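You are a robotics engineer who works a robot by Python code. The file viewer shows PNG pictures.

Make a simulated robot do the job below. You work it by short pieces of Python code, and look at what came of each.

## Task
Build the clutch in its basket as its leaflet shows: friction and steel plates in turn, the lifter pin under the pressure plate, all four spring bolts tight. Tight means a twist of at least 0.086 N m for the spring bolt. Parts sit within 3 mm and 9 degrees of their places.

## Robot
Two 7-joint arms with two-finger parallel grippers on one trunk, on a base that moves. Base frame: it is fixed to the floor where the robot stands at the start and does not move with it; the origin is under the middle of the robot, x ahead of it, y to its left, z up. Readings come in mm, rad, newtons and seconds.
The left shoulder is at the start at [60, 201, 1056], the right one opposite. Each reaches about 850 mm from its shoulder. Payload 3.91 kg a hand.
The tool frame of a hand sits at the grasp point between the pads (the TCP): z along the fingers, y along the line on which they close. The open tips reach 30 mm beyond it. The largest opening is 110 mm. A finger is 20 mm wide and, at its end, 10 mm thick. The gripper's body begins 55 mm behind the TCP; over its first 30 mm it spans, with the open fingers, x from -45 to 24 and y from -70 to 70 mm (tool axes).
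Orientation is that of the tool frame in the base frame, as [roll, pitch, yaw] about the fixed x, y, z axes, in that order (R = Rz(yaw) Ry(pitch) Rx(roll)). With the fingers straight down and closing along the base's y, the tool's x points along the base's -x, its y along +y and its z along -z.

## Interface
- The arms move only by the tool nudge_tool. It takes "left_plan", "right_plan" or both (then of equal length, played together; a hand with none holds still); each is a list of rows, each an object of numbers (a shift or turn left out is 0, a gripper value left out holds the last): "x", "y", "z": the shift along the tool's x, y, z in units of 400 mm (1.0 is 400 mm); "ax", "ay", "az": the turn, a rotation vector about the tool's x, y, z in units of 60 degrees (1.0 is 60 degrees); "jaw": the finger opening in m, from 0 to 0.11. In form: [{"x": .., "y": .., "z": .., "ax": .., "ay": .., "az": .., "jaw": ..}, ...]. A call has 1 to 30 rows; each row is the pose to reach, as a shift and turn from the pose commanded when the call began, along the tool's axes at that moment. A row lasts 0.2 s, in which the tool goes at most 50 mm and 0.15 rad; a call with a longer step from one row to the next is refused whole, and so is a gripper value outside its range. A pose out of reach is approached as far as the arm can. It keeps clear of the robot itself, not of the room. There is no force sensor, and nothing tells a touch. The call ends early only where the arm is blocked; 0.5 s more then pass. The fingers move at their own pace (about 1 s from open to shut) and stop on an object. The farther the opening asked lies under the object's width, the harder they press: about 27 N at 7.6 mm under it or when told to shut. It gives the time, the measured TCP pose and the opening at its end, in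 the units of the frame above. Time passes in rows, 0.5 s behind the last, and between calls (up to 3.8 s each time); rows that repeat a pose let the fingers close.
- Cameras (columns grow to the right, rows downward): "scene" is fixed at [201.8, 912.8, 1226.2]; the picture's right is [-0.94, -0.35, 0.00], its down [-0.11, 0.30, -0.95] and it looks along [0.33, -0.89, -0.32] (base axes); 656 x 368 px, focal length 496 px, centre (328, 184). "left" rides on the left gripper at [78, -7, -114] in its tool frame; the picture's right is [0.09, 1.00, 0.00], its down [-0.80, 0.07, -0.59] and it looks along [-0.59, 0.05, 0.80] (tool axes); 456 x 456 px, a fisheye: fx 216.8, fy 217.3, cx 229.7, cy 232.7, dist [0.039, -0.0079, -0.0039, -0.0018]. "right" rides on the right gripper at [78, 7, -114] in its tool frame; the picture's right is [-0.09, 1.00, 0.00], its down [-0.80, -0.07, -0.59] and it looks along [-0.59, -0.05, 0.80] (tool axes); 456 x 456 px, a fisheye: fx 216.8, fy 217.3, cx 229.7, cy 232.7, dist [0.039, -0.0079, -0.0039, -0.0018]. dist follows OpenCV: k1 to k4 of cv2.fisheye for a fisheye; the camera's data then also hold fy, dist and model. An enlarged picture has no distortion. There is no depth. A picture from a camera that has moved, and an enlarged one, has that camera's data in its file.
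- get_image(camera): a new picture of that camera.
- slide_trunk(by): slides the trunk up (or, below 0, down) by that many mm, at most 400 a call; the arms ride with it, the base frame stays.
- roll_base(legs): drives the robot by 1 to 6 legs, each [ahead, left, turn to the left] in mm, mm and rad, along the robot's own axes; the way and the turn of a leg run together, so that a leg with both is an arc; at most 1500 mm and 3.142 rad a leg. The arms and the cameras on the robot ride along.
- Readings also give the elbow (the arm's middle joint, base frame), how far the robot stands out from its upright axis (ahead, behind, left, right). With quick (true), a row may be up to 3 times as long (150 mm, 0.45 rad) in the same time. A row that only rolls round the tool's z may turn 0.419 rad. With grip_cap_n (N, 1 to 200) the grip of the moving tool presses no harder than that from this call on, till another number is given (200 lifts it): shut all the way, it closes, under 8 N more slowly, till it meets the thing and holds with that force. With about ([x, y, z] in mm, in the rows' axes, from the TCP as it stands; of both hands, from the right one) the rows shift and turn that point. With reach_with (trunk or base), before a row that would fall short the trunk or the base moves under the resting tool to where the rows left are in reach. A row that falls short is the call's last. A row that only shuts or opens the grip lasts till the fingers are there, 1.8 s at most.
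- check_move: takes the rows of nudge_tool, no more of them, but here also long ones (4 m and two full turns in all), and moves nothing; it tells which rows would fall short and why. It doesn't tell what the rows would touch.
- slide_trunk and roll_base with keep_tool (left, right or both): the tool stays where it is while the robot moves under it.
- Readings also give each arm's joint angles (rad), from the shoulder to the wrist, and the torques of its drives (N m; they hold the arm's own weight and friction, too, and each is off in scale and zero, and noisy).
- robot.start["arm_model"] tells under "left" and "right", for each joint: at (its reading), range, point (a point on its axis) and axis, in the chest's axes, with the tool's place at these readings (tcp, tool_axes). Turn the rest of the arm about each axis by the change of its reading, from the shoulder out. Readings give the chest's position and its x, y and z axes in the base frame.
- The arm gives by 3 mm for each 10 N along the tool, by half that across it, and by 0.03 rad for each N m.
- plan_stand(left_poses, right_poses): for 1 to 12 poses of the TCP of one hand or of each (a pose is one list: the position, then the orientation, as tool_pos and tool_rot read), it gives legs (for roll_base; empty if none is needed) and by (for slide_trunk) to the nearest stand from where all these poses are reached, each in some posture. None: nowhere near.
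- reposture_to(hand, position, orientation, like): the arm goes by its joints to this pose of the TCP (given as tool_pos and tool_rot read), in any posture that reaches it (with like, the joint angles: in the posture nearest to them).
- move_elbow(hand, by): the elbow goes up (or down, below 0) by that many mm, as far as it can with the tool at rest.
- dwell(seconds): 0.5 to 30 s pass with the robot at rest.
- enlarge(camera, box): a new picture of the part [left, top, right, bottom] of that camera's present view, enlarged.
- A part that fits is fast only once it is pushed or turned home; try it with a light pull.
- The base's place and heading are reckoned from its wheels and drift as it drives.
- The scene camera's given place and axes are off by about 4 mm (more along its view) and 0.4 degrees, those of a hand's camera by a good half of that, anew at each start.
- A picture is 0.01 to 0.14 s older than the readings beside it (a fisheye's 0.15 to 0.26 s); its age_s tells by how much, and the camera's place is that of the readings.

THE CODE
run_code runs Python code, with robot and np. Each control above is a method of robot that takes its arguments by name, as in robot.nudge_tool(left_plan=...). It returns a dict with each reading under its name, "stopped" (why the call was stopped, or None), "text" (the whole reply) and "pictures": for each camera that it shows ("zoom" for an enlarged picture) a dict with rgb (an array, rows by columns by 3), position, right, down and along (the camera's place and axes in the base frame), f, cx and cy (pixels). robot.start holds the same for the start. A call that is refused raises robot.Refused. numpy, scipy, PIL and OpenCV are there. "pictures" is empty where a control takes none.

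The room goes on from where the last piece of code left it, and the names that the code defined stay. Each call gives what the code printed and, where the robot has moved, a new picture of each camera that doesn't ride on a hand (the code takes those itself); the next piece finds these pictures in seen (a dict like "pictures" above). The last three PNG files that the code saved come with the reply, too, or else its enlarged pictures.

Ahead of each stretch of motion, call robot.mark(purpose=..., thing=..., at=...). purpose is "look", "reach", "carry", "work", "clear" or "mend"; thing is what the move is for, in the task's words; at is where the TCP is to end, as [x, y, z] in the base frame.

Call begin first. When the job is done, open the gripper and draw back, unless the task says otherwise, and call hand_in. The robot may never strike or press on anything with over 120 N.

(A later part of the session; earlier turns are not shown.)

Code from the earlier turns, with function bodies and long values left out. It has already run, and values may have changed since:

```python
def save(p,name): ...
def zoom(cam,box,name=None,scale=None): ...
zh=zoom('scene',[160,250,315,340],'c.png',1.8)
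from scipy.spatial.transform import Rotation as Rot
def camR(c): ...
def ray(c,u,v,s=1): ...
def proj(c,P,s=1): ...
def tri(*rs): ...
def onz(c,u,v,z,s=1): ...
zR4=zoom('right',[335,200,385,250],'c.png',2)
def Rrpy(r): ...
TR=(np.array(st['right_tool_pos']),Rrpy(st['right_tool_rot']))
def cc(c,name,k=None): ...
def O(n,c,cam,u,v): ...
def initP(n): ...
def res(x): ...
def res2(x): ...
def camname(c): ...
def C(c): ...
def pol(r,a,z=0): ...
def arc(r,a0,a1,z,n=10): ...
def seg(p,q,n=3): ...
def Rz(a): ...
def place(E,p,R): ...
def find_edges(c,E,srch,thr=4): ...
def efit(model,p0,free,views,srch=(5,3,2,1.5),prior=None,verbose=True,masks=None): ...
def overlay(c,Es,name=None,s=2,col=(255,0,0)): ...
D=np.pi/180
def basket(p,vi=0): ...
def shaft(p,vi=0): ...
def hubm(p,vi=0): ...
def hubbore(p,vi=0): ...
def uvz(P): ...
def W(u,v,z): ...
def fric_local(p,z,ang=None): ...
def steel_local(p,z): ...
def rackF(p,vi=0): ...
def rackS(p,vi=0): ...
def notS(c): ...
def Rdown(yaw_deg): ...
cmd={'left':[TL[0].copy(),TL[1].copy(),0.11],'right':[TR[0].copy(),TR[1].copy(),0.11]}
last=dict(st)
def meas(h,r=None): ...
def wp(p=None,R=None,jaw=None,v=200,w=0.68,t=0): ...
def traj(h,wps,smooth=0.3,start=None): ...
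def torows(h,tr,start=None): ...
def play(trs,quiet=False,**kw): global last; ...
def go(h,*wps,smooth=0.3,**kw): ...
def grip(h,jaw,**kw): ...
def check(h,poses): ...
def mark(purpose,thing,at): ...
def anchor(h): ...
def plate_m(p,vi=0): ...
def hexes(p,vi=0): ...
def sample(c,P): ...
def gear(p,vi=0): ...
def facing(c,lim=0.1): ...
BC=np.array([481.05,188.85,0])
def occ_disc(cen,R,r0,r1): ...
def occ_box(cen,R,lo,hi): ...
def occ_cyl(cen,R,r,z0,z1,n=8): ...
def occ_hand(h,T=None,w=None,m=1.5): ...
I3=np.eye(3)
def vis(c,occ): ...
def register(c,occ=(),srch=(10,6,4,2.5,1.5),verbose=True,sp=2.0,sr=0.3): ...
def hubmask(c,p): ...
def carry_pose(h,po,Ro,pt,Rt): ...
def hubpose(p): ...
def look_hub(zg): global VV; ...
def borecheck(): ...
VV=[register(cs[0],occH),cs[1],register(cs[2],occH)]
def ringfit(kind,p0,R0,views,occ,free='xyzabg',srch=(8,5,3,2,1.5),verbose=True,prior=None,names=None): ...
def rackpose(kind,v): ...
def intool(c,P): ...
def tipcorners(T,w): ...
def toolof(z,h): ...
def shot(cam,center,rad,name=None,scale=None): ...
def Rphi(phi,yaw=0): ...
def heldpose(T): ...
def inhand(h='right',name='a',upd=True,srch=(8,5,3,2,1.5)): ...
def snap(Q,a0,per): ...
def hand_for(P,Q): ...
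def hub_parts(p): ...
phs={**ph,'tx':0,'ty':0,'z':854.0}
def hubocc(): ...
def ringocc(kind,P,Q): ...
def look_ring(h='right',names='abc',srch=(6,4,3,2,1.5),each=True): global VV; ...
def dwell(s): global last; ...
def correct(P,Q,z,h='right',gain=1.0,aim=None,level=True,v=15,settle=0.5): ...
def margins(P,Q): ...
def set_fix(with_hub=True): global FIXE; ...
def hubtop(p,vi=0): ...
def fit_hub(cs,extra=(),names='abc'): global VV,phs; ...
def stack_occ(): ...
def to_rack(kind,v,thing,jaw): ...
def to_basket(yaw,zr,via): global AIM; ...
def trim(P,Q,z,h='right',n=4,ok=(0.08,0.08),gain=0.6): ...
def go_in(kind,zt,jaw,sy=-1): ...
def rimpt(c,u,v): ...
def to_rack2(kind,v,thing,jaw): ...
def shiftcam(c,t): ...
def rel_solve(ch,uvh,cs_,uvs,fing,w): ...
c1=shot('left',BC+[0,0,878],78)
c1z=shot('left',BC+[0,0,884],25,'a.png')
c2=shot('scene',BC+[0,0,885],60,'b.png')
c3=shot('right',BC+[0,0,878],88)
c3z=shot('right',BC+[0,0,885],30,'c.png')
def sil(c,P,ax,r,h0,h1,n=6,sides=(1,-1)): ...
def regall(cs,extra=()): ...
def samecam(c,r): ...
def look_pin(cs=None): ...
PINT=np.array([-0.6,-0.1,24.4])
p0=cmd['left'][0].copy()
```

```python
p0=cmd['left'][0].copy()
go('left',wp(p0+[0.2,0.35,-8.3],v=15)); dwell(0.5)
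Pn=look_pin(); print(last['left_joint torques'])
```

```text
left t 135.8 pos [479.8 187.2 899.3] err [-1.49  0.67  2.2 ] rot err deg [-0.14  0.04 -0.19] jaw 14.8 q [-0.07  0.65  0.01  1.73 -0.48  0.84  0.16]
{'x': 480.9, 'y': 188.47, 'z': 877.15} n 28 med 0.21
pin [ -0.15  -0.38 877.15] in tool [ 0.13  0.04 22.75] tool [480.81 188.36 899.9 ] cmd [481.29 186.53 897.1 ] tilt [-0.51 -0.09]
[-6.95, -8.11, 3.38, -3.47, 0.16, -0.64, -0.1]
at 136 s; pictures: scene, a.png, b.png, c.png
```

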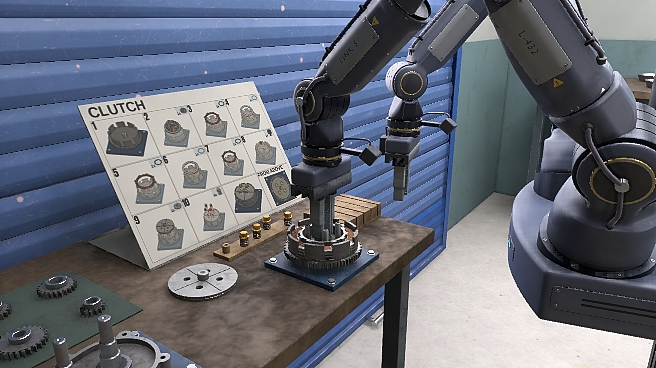

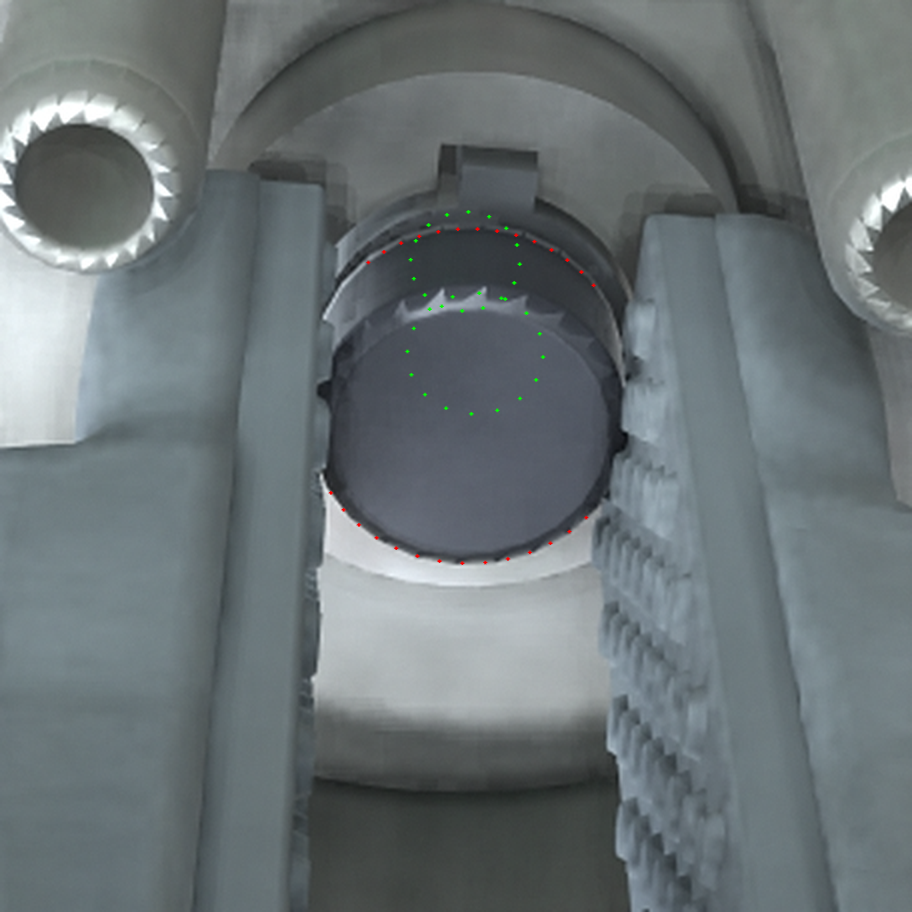

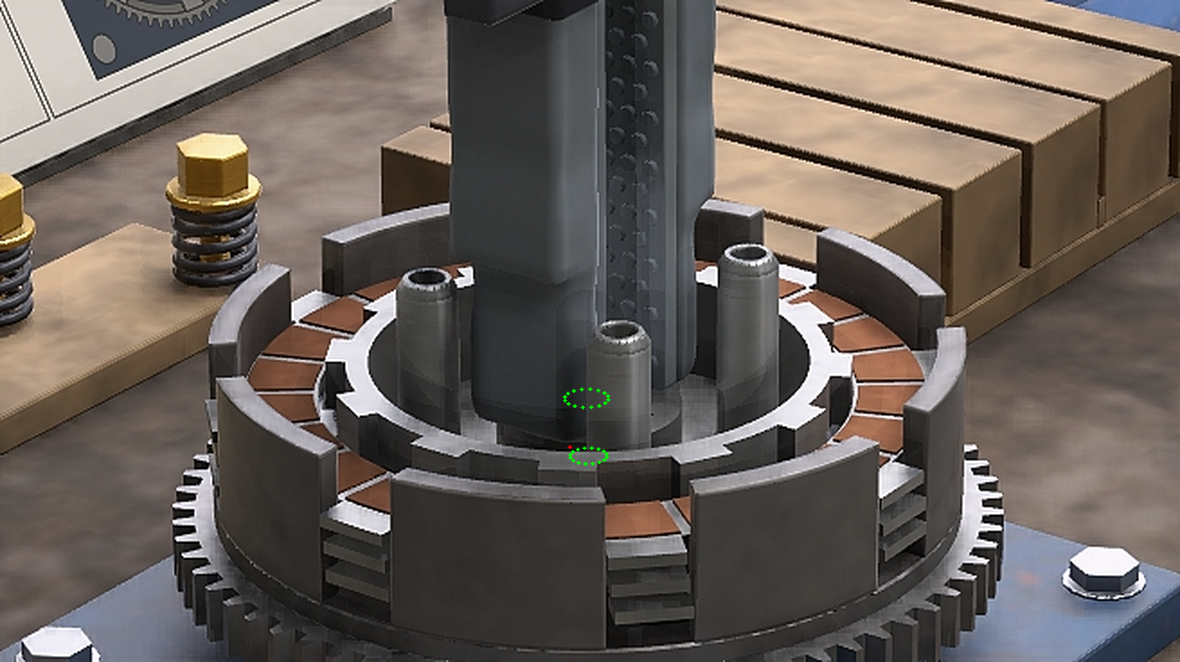

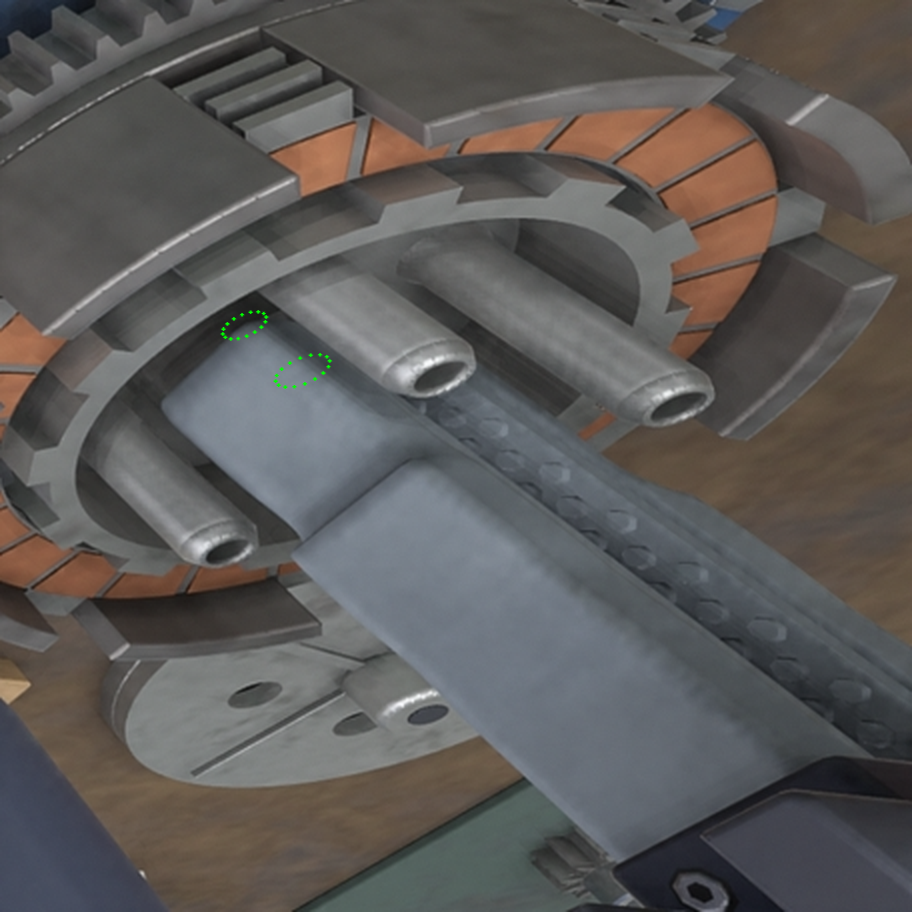

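```python
def ppm(p,vi=0):
    E=[arc(p['ro'],0,2*np.pi,0,90)]
    for k in range(4):
        E.append(arc(p['rh'],0,2*np.pi,0,20)+pol(p['rp'],(p['a']+45+90*k)*D))
    E.append(arc(p['rd'],0,2*np.pi,p['hk'],20))
    return np.concatenate(E)@Rot.from_rotvec([p['tx']*D,p['ty']*D,0]).as_matrix().T+[p['x'],p['y'],p['z']]
KP=np.array([634.7,324.6,0])
mark('clear','lifter pin',cmd['left'][0]+[0,0,45])
grip('left',0.021)
mark('reach','pressure plate',KP+[0,0,860])
p0=cmd['left'][0].copy()
go('left',wp(p0+[0,0,20],v=70),wp(p0+[0,0,45],v=150),wp(W(80,125,935),Rdown(-22),0.032,v=200),wp(KP+[0,-1.5,905],Rdown(-24.5),v=150),wp(KP+[0,-1.5,880],v=70)); dwell(0.5)
c1=shot('left',KP+[0,0,830],66); c2=shot('scene',KP+[0,0,835],70); c3=shot('right',BC+[0,0,878],88); c4=shot('scene',BC+[0,0,875],60,'c.png')
oh=occ_hand('left',c1['tool'])+[occ_cyl(KP+[0,0,827.5],I3,9.8,1,11,4)]
pp0=dict(x=634.7,y=324.6,z=827.5,a=-24.5,ro=54.5,rh=5.7,rp=26.06,rd=3.9,hk=12.4,tx=0,ty=0)
zR4['cam']='right'; zh['cam']='scene'
ppA=efit(ppm,pp0,['x','y','z','a','ro','rh','rd','hk'],[C(zh),C(zR4)],srch=(6,4,3,2,1.5),masks=[vis(C(zh),oh[-1:]),vis(C(zR4),oh[-1:]+occ_hand('right',TR,110))])
ppB=efit(ppm,ppA,['x','y','z','a'],[c1],srch=(10,6,4,3,2,1.5),masks=[vis(c1,oh)])
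overlay(c1,ppm(ppB),'a.png',2); overlay(c2,ppm(ppA),'b.png',1.8)
print(intool(c1,[ppB['x'],ppB['y'],ppB['z']]),c1['tool'][0],cmd['left'][0])
```

```text
left t 137.1 pos [481.4 187.8 898.7] err [0.11 1.27 1.6 ] rot err deg [-0.16 -0.02 -0.19] jaw 20.8 q [-0.07  0.66  0.01  1.73 -0.48  0.84  0.16]
left t 139.9 pos [636.6 324.2 883.7] err [1.9 1.1 3.7] rot err deg [-0.13 -0.19 -0.17] jaw 31.8 q [ 0.2   1.02  0.06  0.9  -0.42  1.19 -0.45]
{'x': 634.68, 'y': 324.84, 'z': 827.4, 'a': -24.47, 'ro': 54.22, 'rh': 5.73, 'rd': 3.99, 'hk': 12.41} n 275 med 0.25
{'x': 634.64, 'y': 325.03, 'z': 827.57, 'a': -24.55} n 145 med 0.15
[ 2.4  -0.87 55.07] [636.94 324.94 882.64] [634.7 323.1 880. ]
at 140 s; pictures: scene, c.png, a.png, b.png
```

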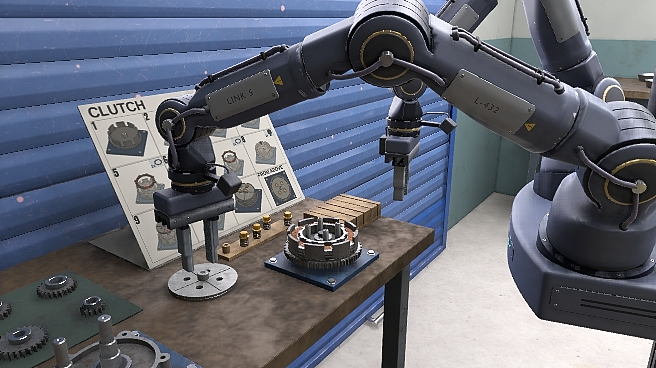

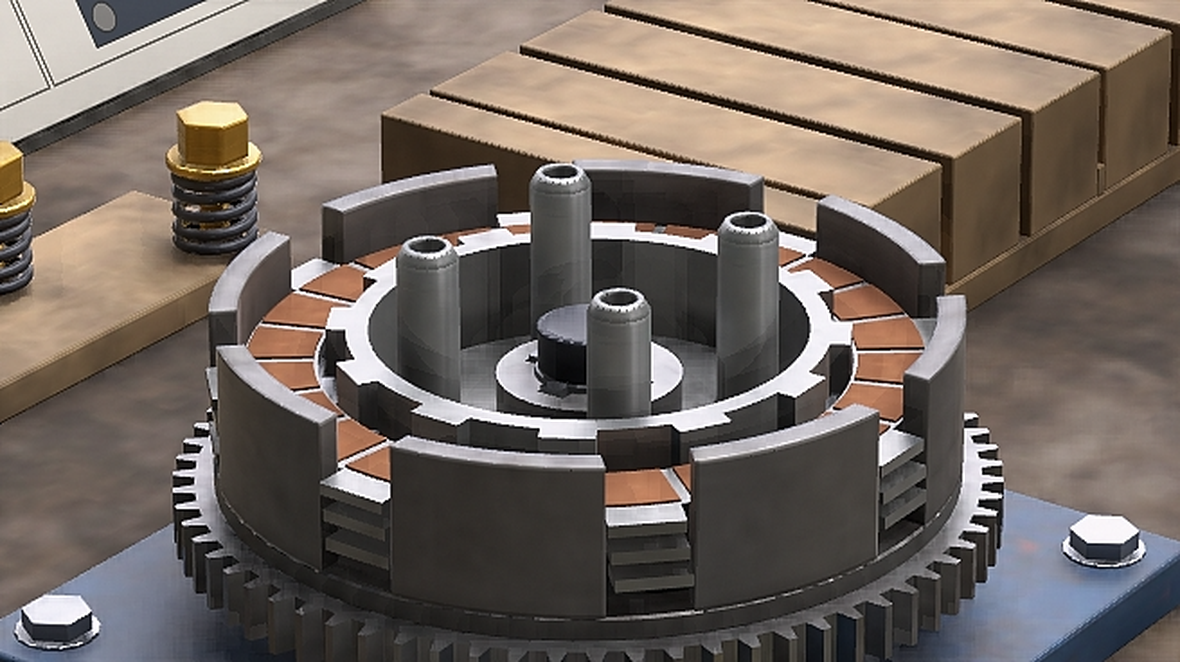

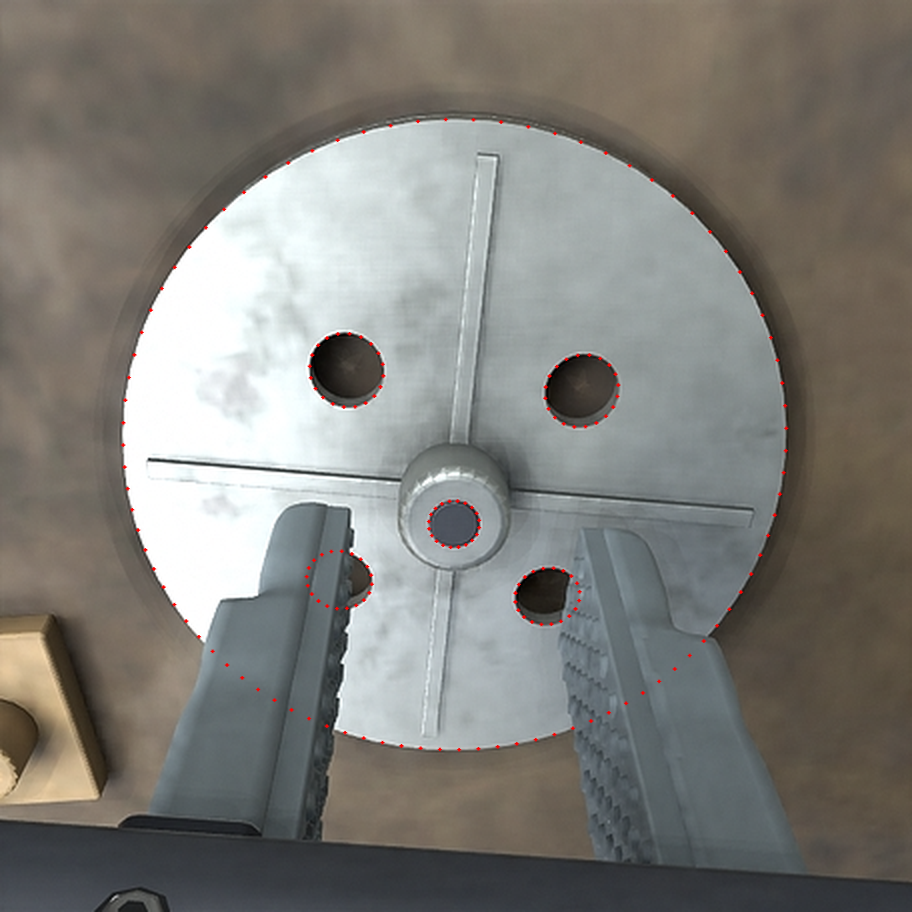

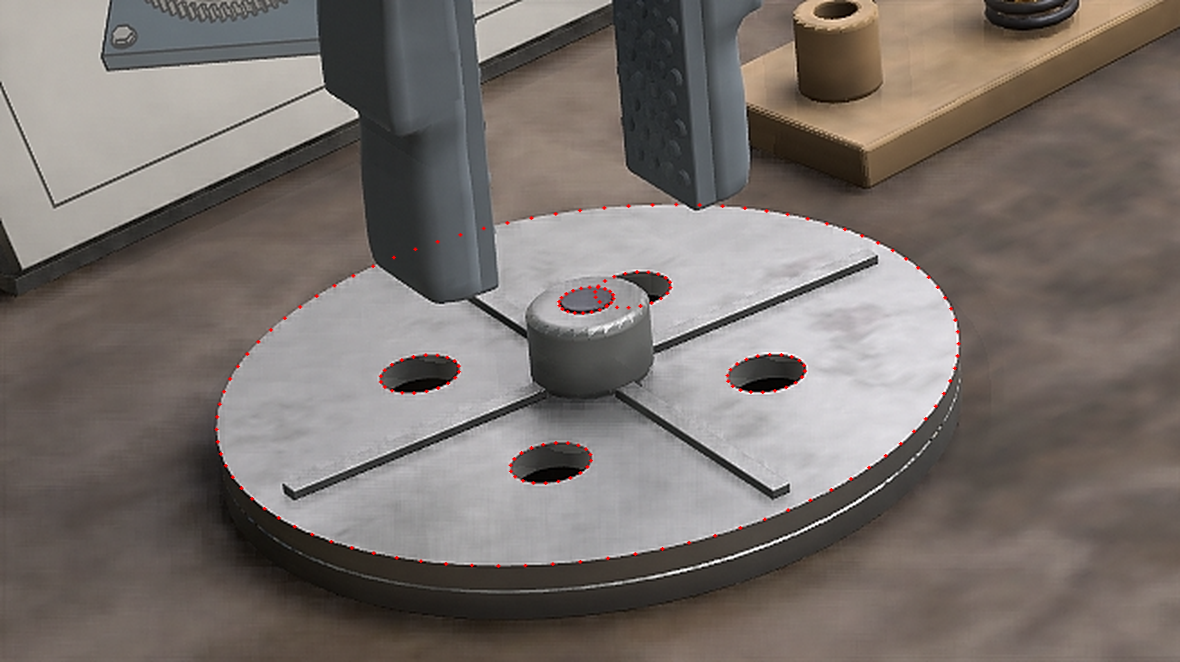

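```python
print(cmd)
print({k:v for k,v in last.items() if k not in('pictures','text')})
c=shot('left',[634.7,324.9,830],70,'a.png')
```

```text
{'left': [array([634.7, 323.1, 880. ]), array([[-0.91,  0.41,  0.  ],
       [ 0.41,  0.91,  0.  ],
       [ 0.  ,  0.  , -1.  ]]), 0.032], 'right': [array([396.08, -31.67, 905.  ]), array([[-1.,  0.,  0.],
       [ 0.,  1.,  0.],
       [ 0.,  0., -1.]]), 0.03]}
{'stopped': None, 'time_s': 140.4, 'left_tool_pos': [636.5, 324.0, 883.8], 'left_tool_rot': [-3.141, 0.004, 2.711], 'left_grip_width': 31.8, 'left_joint angles': [0.204, 1.019, 0.058, 0.897, -0.422, 1.189, -0.454], 'left_joint torques': [-9.58, -13.17, 2.62, -4.51, -0.07, 0.16, -0.1], 'left_elbow': [342.4, 316.2, 1203.0], 'right_tool_pos': [393.7, -33.0, 906.8], 'right_tool_rot': [3.14, 0.002, -3.142], 'right_grip_width': 29.4, 'right_joint angles': [-0.846, 0.742, -0.466, 1.913, -0.002, 0.703, 0.466], 'right_joint torques': [-5.63, -11.07, 1.35, -4.74, 0.11, 0.14, -0.11], 'right_elbow': [210.1, -126.7, 1352.5], 'trunk travel left (down, up)': [-500.0, 90.0], 'robot x, y, heading': [-2.5, 1.1, -0.004], 'stands out': [683.0, 287.0, 386.0, 298.0], 'chest position': [2.7, 0.7, 1056.8], 'chest axes': [[1.0, 0.0, -0.0024], [0.0, 1.0, -0.0008], [0.0024, 0.0008, 1.0]]}
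at 140 s; pictures: a.png
```

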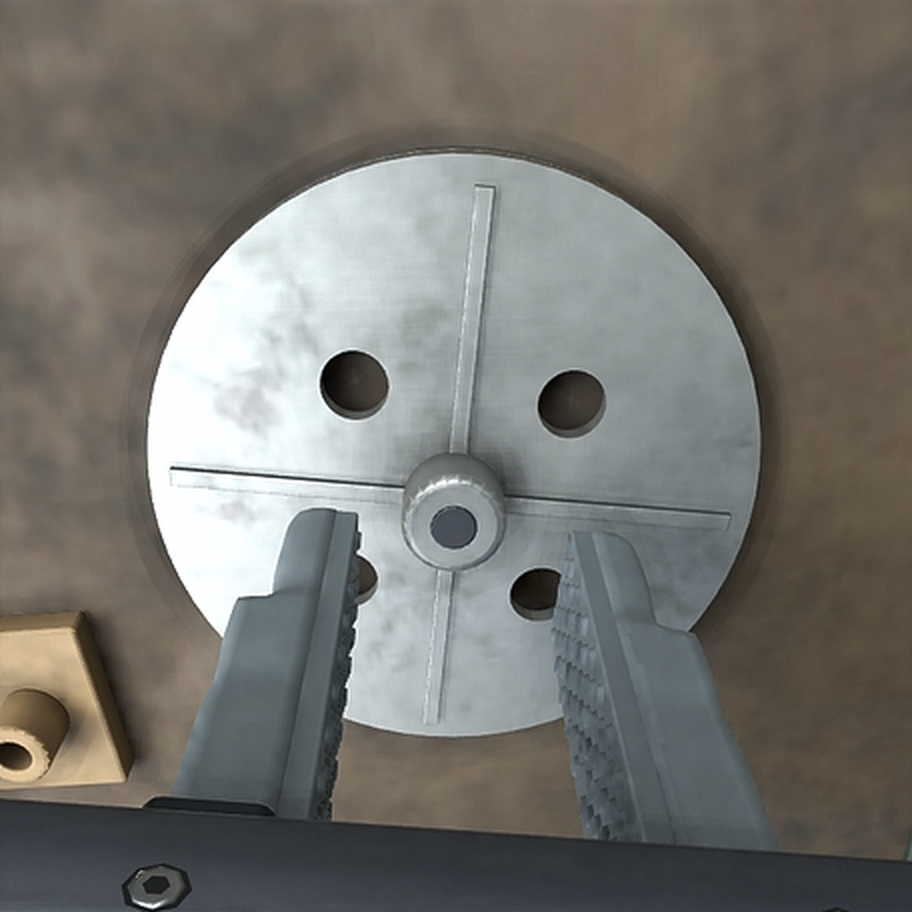

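```python
R=cmd['left'][1]
p=cmd['left'][0]+R@np.array([0.8*2.4,0.8*-0.87,22.0])
mark('reach','pressure plate',p)
go('left',wp(p,R,0.028,v=60))
dwell(0.5)
c=shot('left',[634.7,324.9,830],70)
ppC=efit(ppm,ppB,['x','y','z','a'],[c],srch=(12,8,5,3,2,1.5),masks=[vis(c,occ_hand('left',c['tool']))])
print(intool(c,[ppC['x'],ppC['y'],ppC['z']]), c['tool'][0])
overlay(c,[ppm(ppC)],'a.png')
```

```text
left t 141.6 pos [634.5 323.6 859.7] err [1.84 0.34 1.7 ] rot err deg [-0.28 -0.12 -0.06] jaw 28.7 q [ 0.22  1.05  0.05  0.91 -0.42  1.15 -0.45]
{'x': 634.26, 'y': 325.09, 'z': 827.32, 'a': -24.69} n 126 med 0.12
[ 0.56 -0.09 32.59] [634.78 325.04 859.91]
at 142 s; pictures: scene, a.png
```

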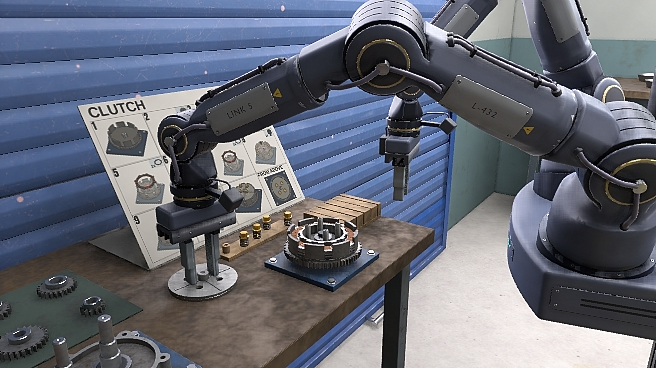

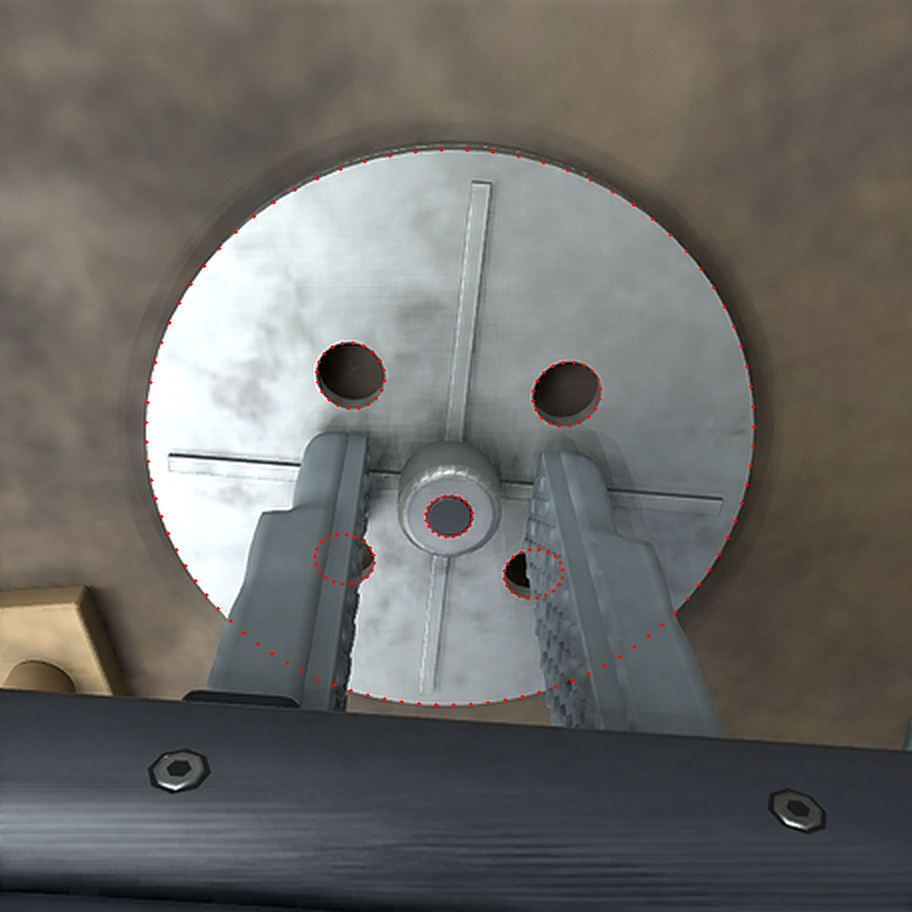

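```python
grip('left',0.008,grip_cap_n=200)
Rt=Rdown(phs['a']+0.1)
off=np.array([-0.6,2.2,1.3])
tp=np.array([phs['x'],phs['y'],902.5])-Rt@np.array([0.56,0,32.6])-off
mark('carry','pressure plate',tp+[0,0,-22])
p0=cmd['left'][0]
go('left',wp(p0+[0,0,30],v=100),wp(p0+(tp-p0)*[.3,.3,0]+[0,0,88],v=180),wp(tp+[0,0,13],Rt,v=160),wp(tp,v=50),smooth=0.4)
dwell(0.6)
cl=shot('left',[phs['x'],phs['y'],890],85,'a.png'); cr=shot('right',[phs['x'],phs['y'],885],85,'b.png'); cs=shot('scene',[phs['x'],phs['y'],885],110,'c.png')
```

```text
left t 142.9 pos [634.7 323.8 859.8] err [2.04 0.54 1.8 ] rot err deg [-0.33 -0.1  -0.06] jaw 17.2 q [ 0.22  1.05  0.05  0.91 -0.42  1.15 -0.45]
left t 145.6 pos [482.  188.4 934.6] err [0.09 2.25 0.8 ] rot err deg [-0.16 -0.02 -0.41] jaw 17.2 q [-0.07  0.58  0.03  1.71 -0.46  0.93  0.15]
at 146 s; pictures: scene, a.png, b.png, c.png
```

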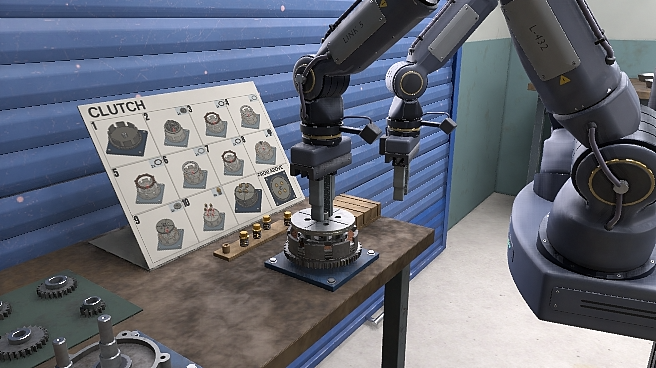

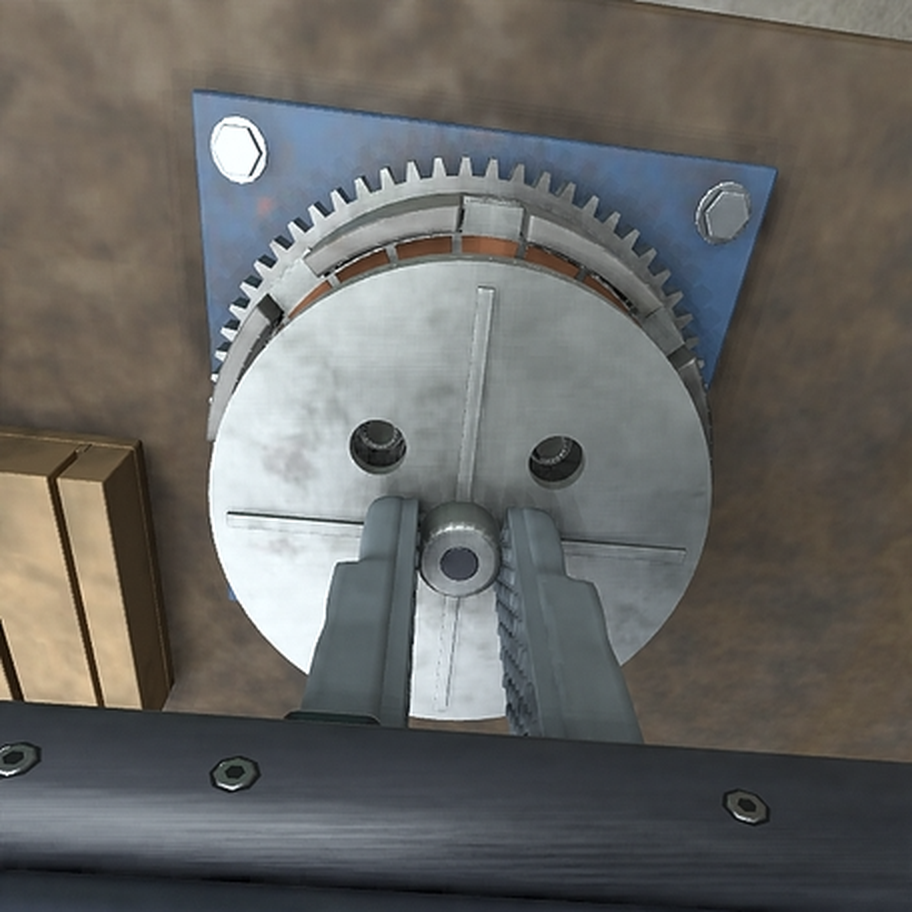

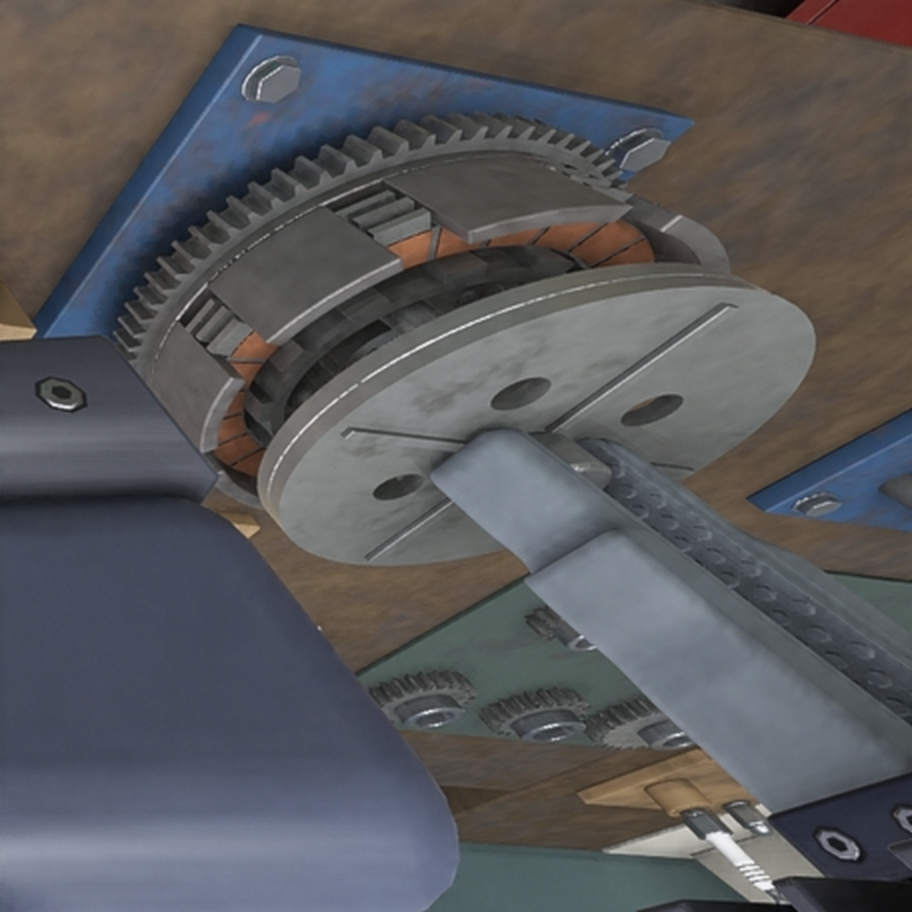

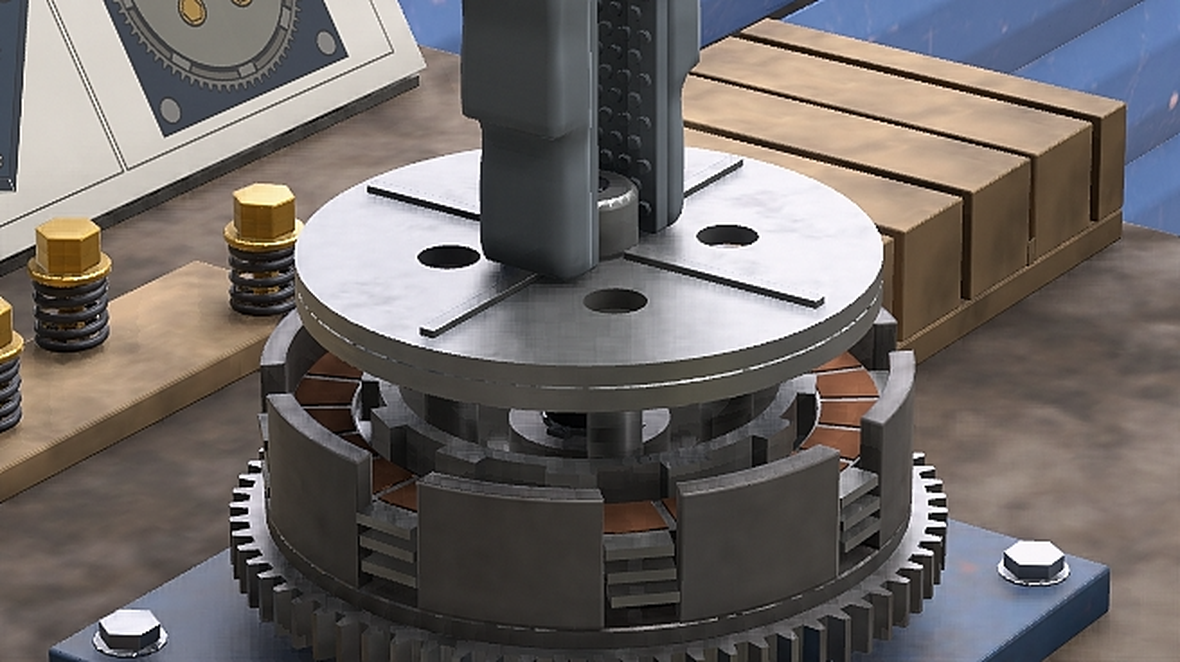

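```python
set_fix(False)
def fit_pp(cs,z0,p0=None,names='abc',free=('x','y','z','a','tx','ty')):
    global VV
    p0=dict(ppC,x=phs['x'],y=phs['y'],z=z0,a=phs['a']) if p0 is None else p0
    cen=np.array([p0['x'],p0['y'],p0['z']])
    VV=regall(cs,[occ_cyl(cen,I3,55.5,-10,1,6)])
    oh=[]
    for c in VV:
        if 'tool' in c: oh+=occ_hand(c['cam'],c['tool'],m=.5)
    rim=[occ_disc(BC+[0,0,879.4],I3,56,60.5)]
    ms=[vis(c,oh+[occ_cyl(cen,I3,9,1,11.5,6)]) for c in VV]
    p=efit(ppm,p0,list(free),VV,srch=(8,5,3,2,1.5),masks=ms)
    for c,n,m in zip(VV,names,ms): overlay(c,[ppm(p)[m(0,ppm(p)[:,0])]]+([c['E']] if 'E' in c else []),n+'.png',1.8 if c['cam']=='scene' else 2)
    print('plate - hub',np.array([p['x']-phs['x'],p['y']-phs['y']]),'angle',p['a']-phs['a'],'top',p['z'])
    return p
ppD=fit_pp([cl,cr,cs],902.5)
print(VV[0]['tool'][0], intool(VV[0],[ppD['x'],ppD['y'],ppD['z']]))
for v in VV: efit(ppm,ppD,['x','y','a'],[v],srch=(3,2,1.5),masks=[vis(v,occ_hand('left',VV[0]['tool']))])
```

```text
{'x': 480.58, 'y': 188.57, 'z': 901.83, 'a': -13.6, 'tx': 0.05, 'ty': 0.02} n 348 med 0.2
plate - hub [-0.19  0.09] angle -0.06874780156193516 top 901.8268137021844
[481.11 188.41 933.92] [ 0.65 -0.04 32.1 ]
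{'x': 480.62, 'y': 188.71, 'a': -13.46} n 124 med 0.26
{'x': 480.57, 'y': 188.52, 'a': -13.54} n 135 med 0.24
{'x': 480.54, 'y': 188.46, 'a': -13.71} n 132 med 0.11
at 146 s; pictures: a.png, b.png, c.png
```

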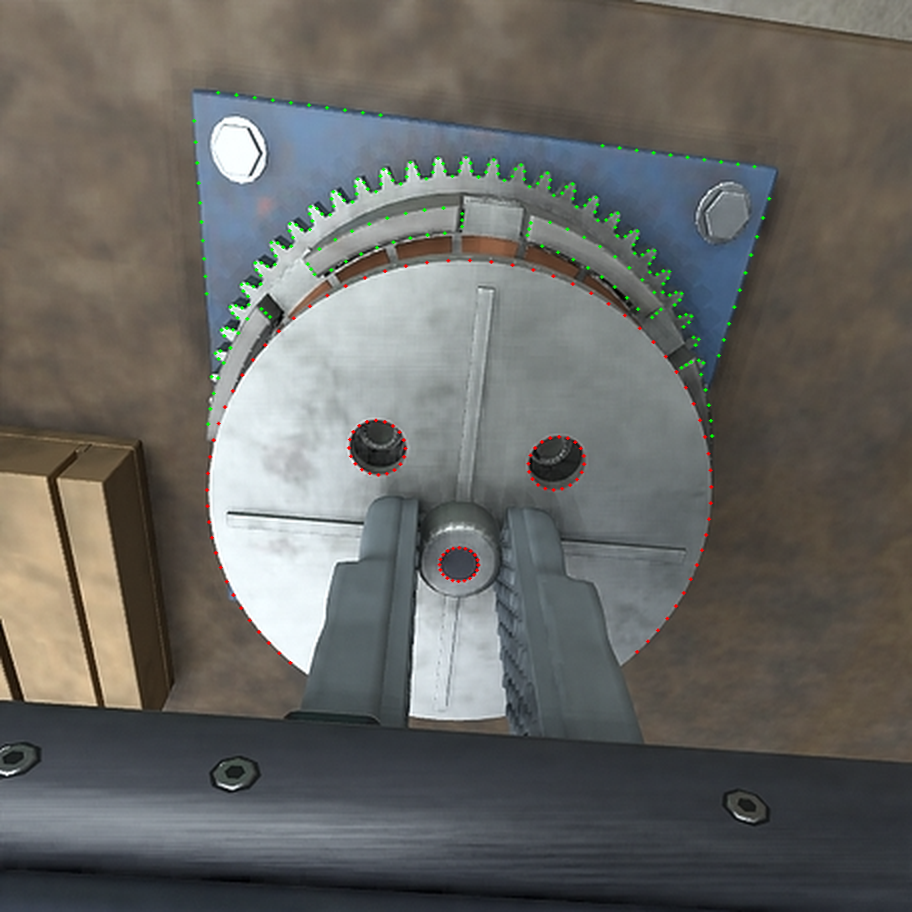

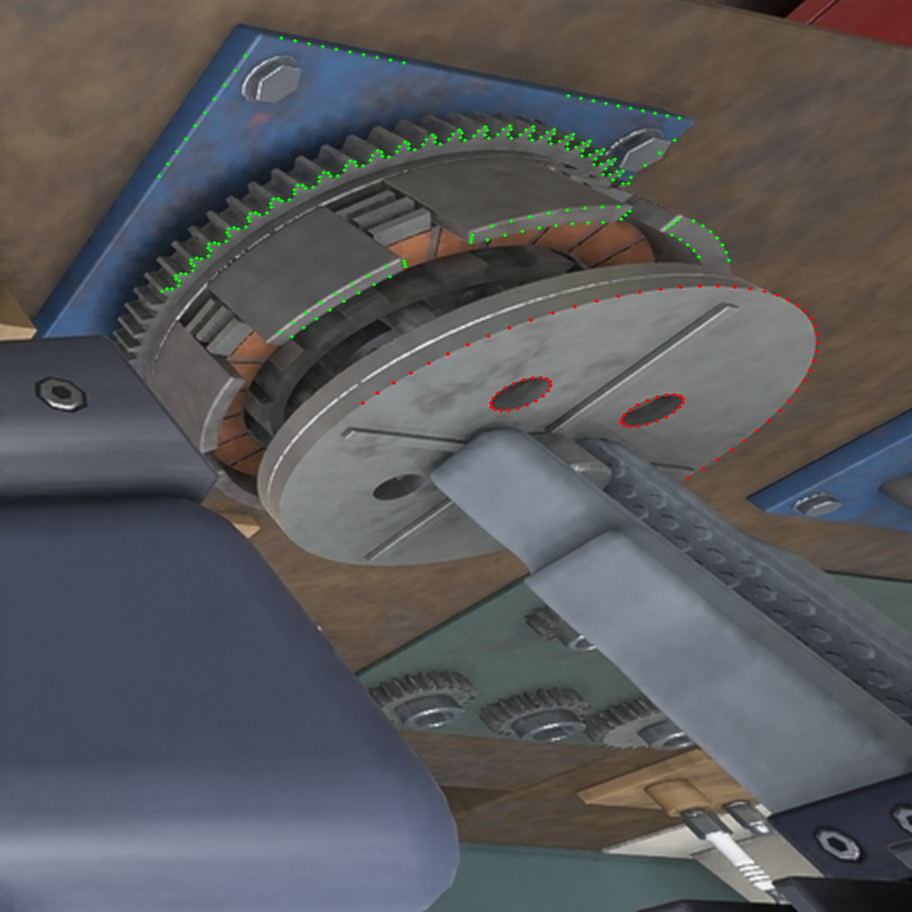

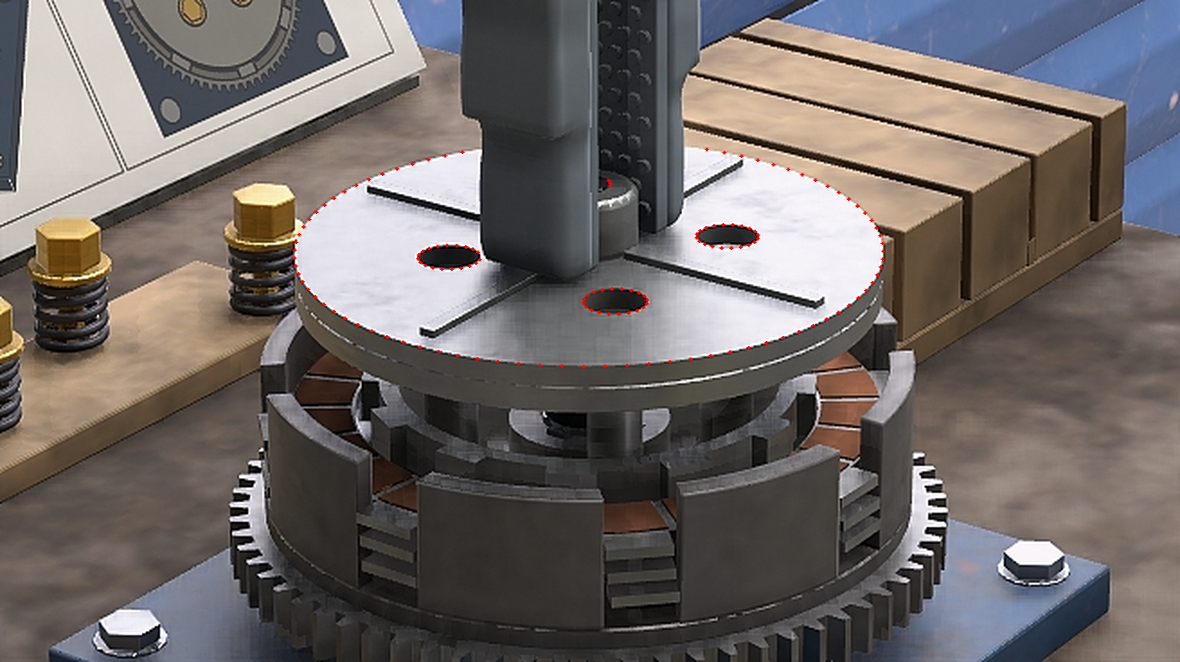

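```python
p=cmd['left'][0]+[0.1,-0.05,-22.3]
mark('carry','pressure plate',p)
go('left',wp(p,v=25))
dwell(0.5)
cl=shot('left',[phs['x'],phs['y'],875],85); cr=shot('right',[phs['x'],phs['y'],875],85); cs=shot('scene',[phs['x'],phs['y'],875],110)
ppE=fit_pp([cl,cr,cs],880.2)
print(VV[0]['tool'][0], intool(VV[0],[ppE['x'],ppE['y'],ppE['z']]),last['left_joint torques'])
```

```text
left t 147.6 pos [481.2 188.3 912. ] err [-0.81  2.2   0.5 ] rot err deg [-0.16 -0.02 -0.36] jaw 17.2 q [-0.07  0.62  0.02  1.72 -0.47  0.88  0.16]
{'x': 481.01, 'y': 188.14, 'z': 879.96, 'a': -13.49, 'tx': 0.06, 'ty': 0.06} n 327 med 0.28
plate - hub [ 0.24 -0.34] angle 0.0434440614788123 top 879.9615787610052
[481.5  187.89 912.22] [ 0.7   0.02 32.25] [-7.11, -8.97, 3.36, -4.06, 0.0, 0.0, -0.14]
at 148 s; pictures: scene, a.png, b.png, c.png
```

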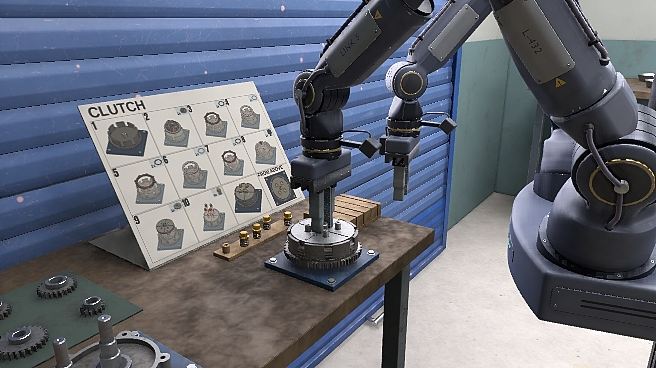

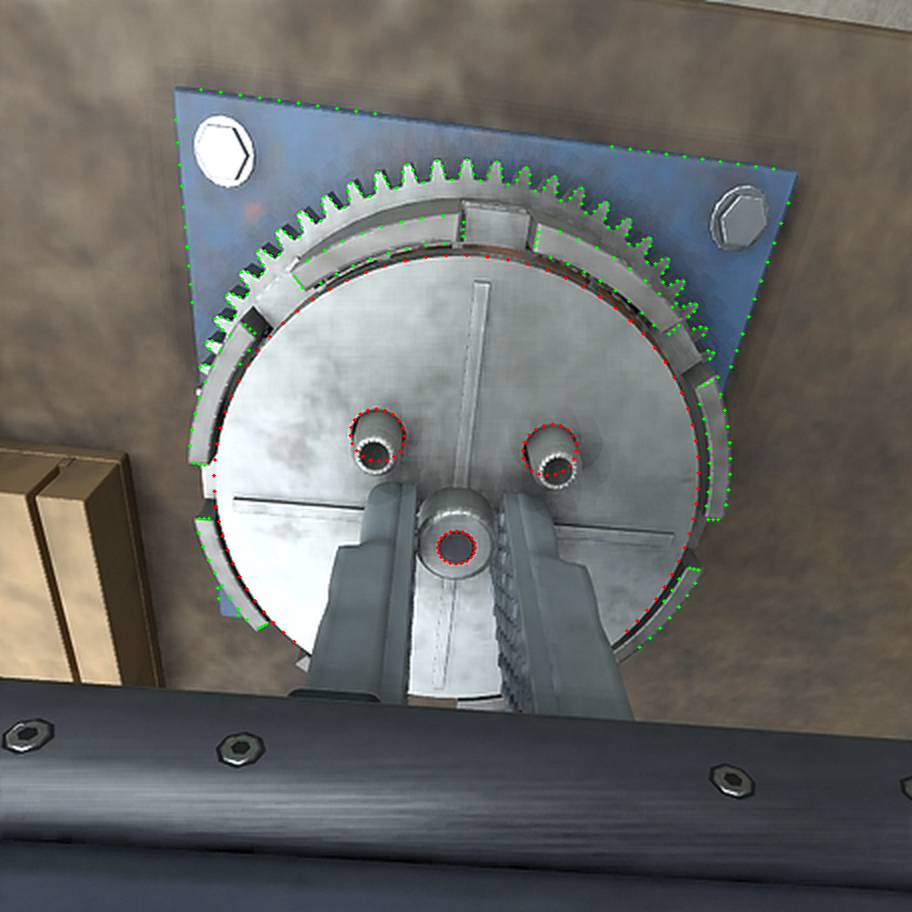

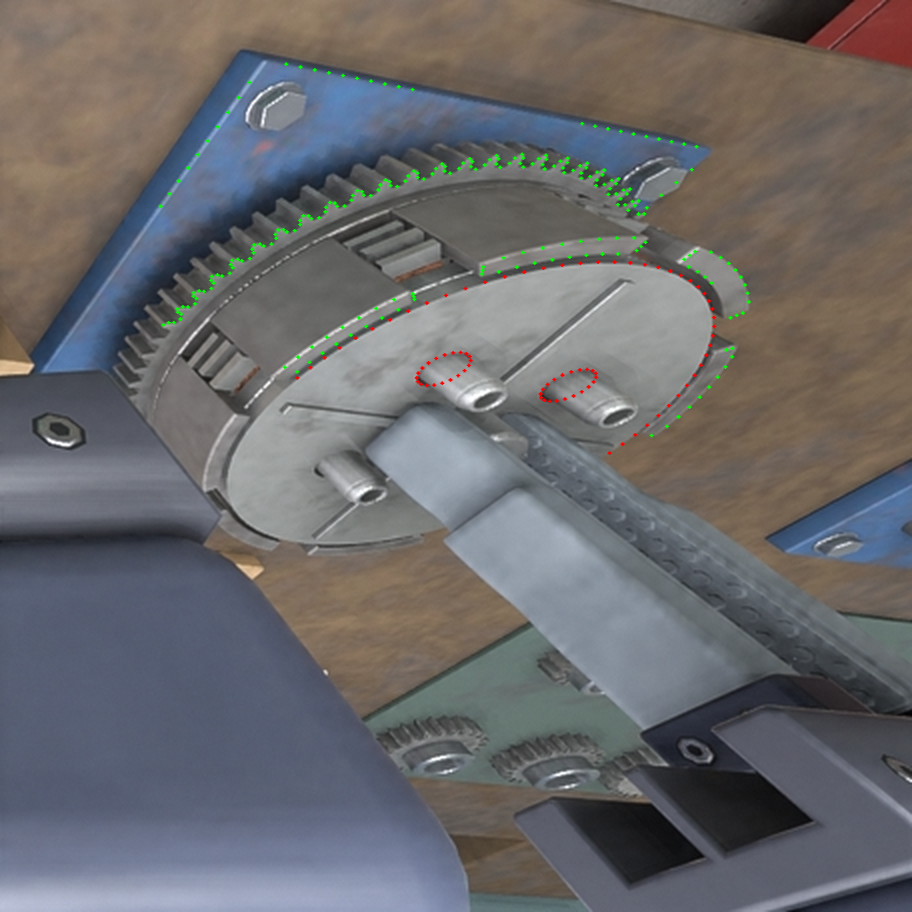

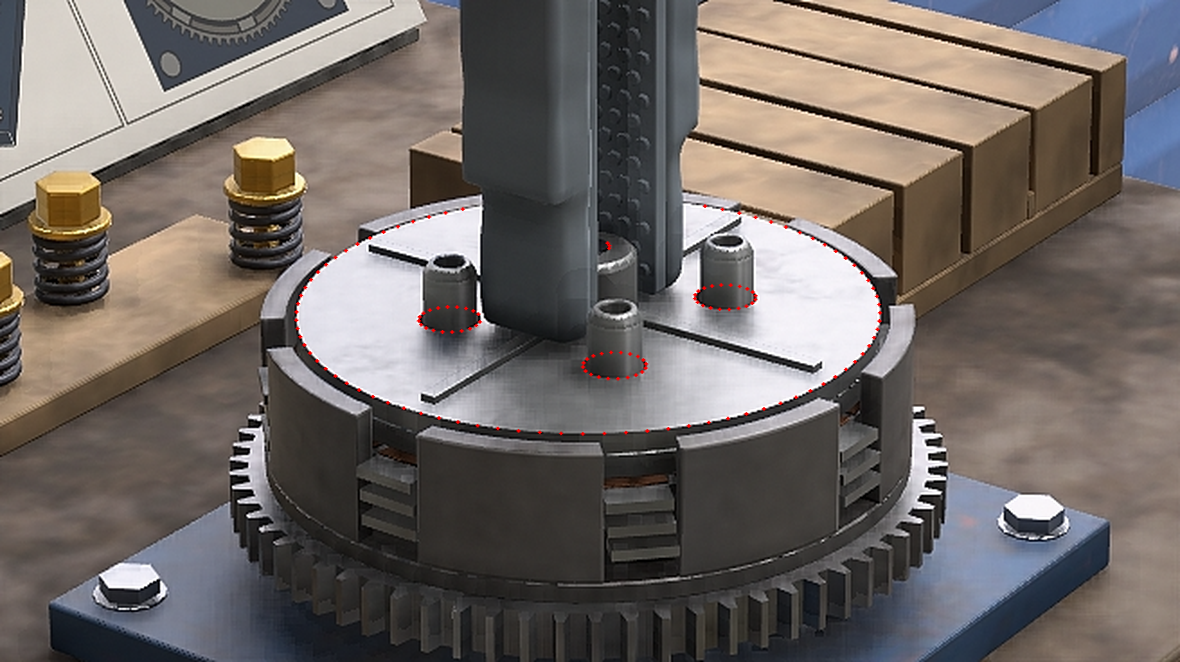

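```python
B0=[W(147.4,42.8,853.7),W(151.8,4.2,853.7),W(165.2,-37.8,853.7),W(143.5,-77.4,853.7)]
print(B0)
cb=shot('scene',(B0[1]+B0[2])/2-[0,0,15],40,'a.png')
print(cb['f'])
z=zoom('scene',[185,180,305,247],'b.png',1.8)
cb2=shot('scene',(B0[0]+B0[1])/2-[0,0,15],40,'c.png')
```

```text
[array([634.5 , 192.04, 853.7 ]), array([628.76, 153.62, 853.7 ]), array([630.84, 109.58, 853.7 ]), array([599.63,  76.95, 853.7 ])]
2945.6
at 148 s; pictures: a.png, b.png, c.png
```

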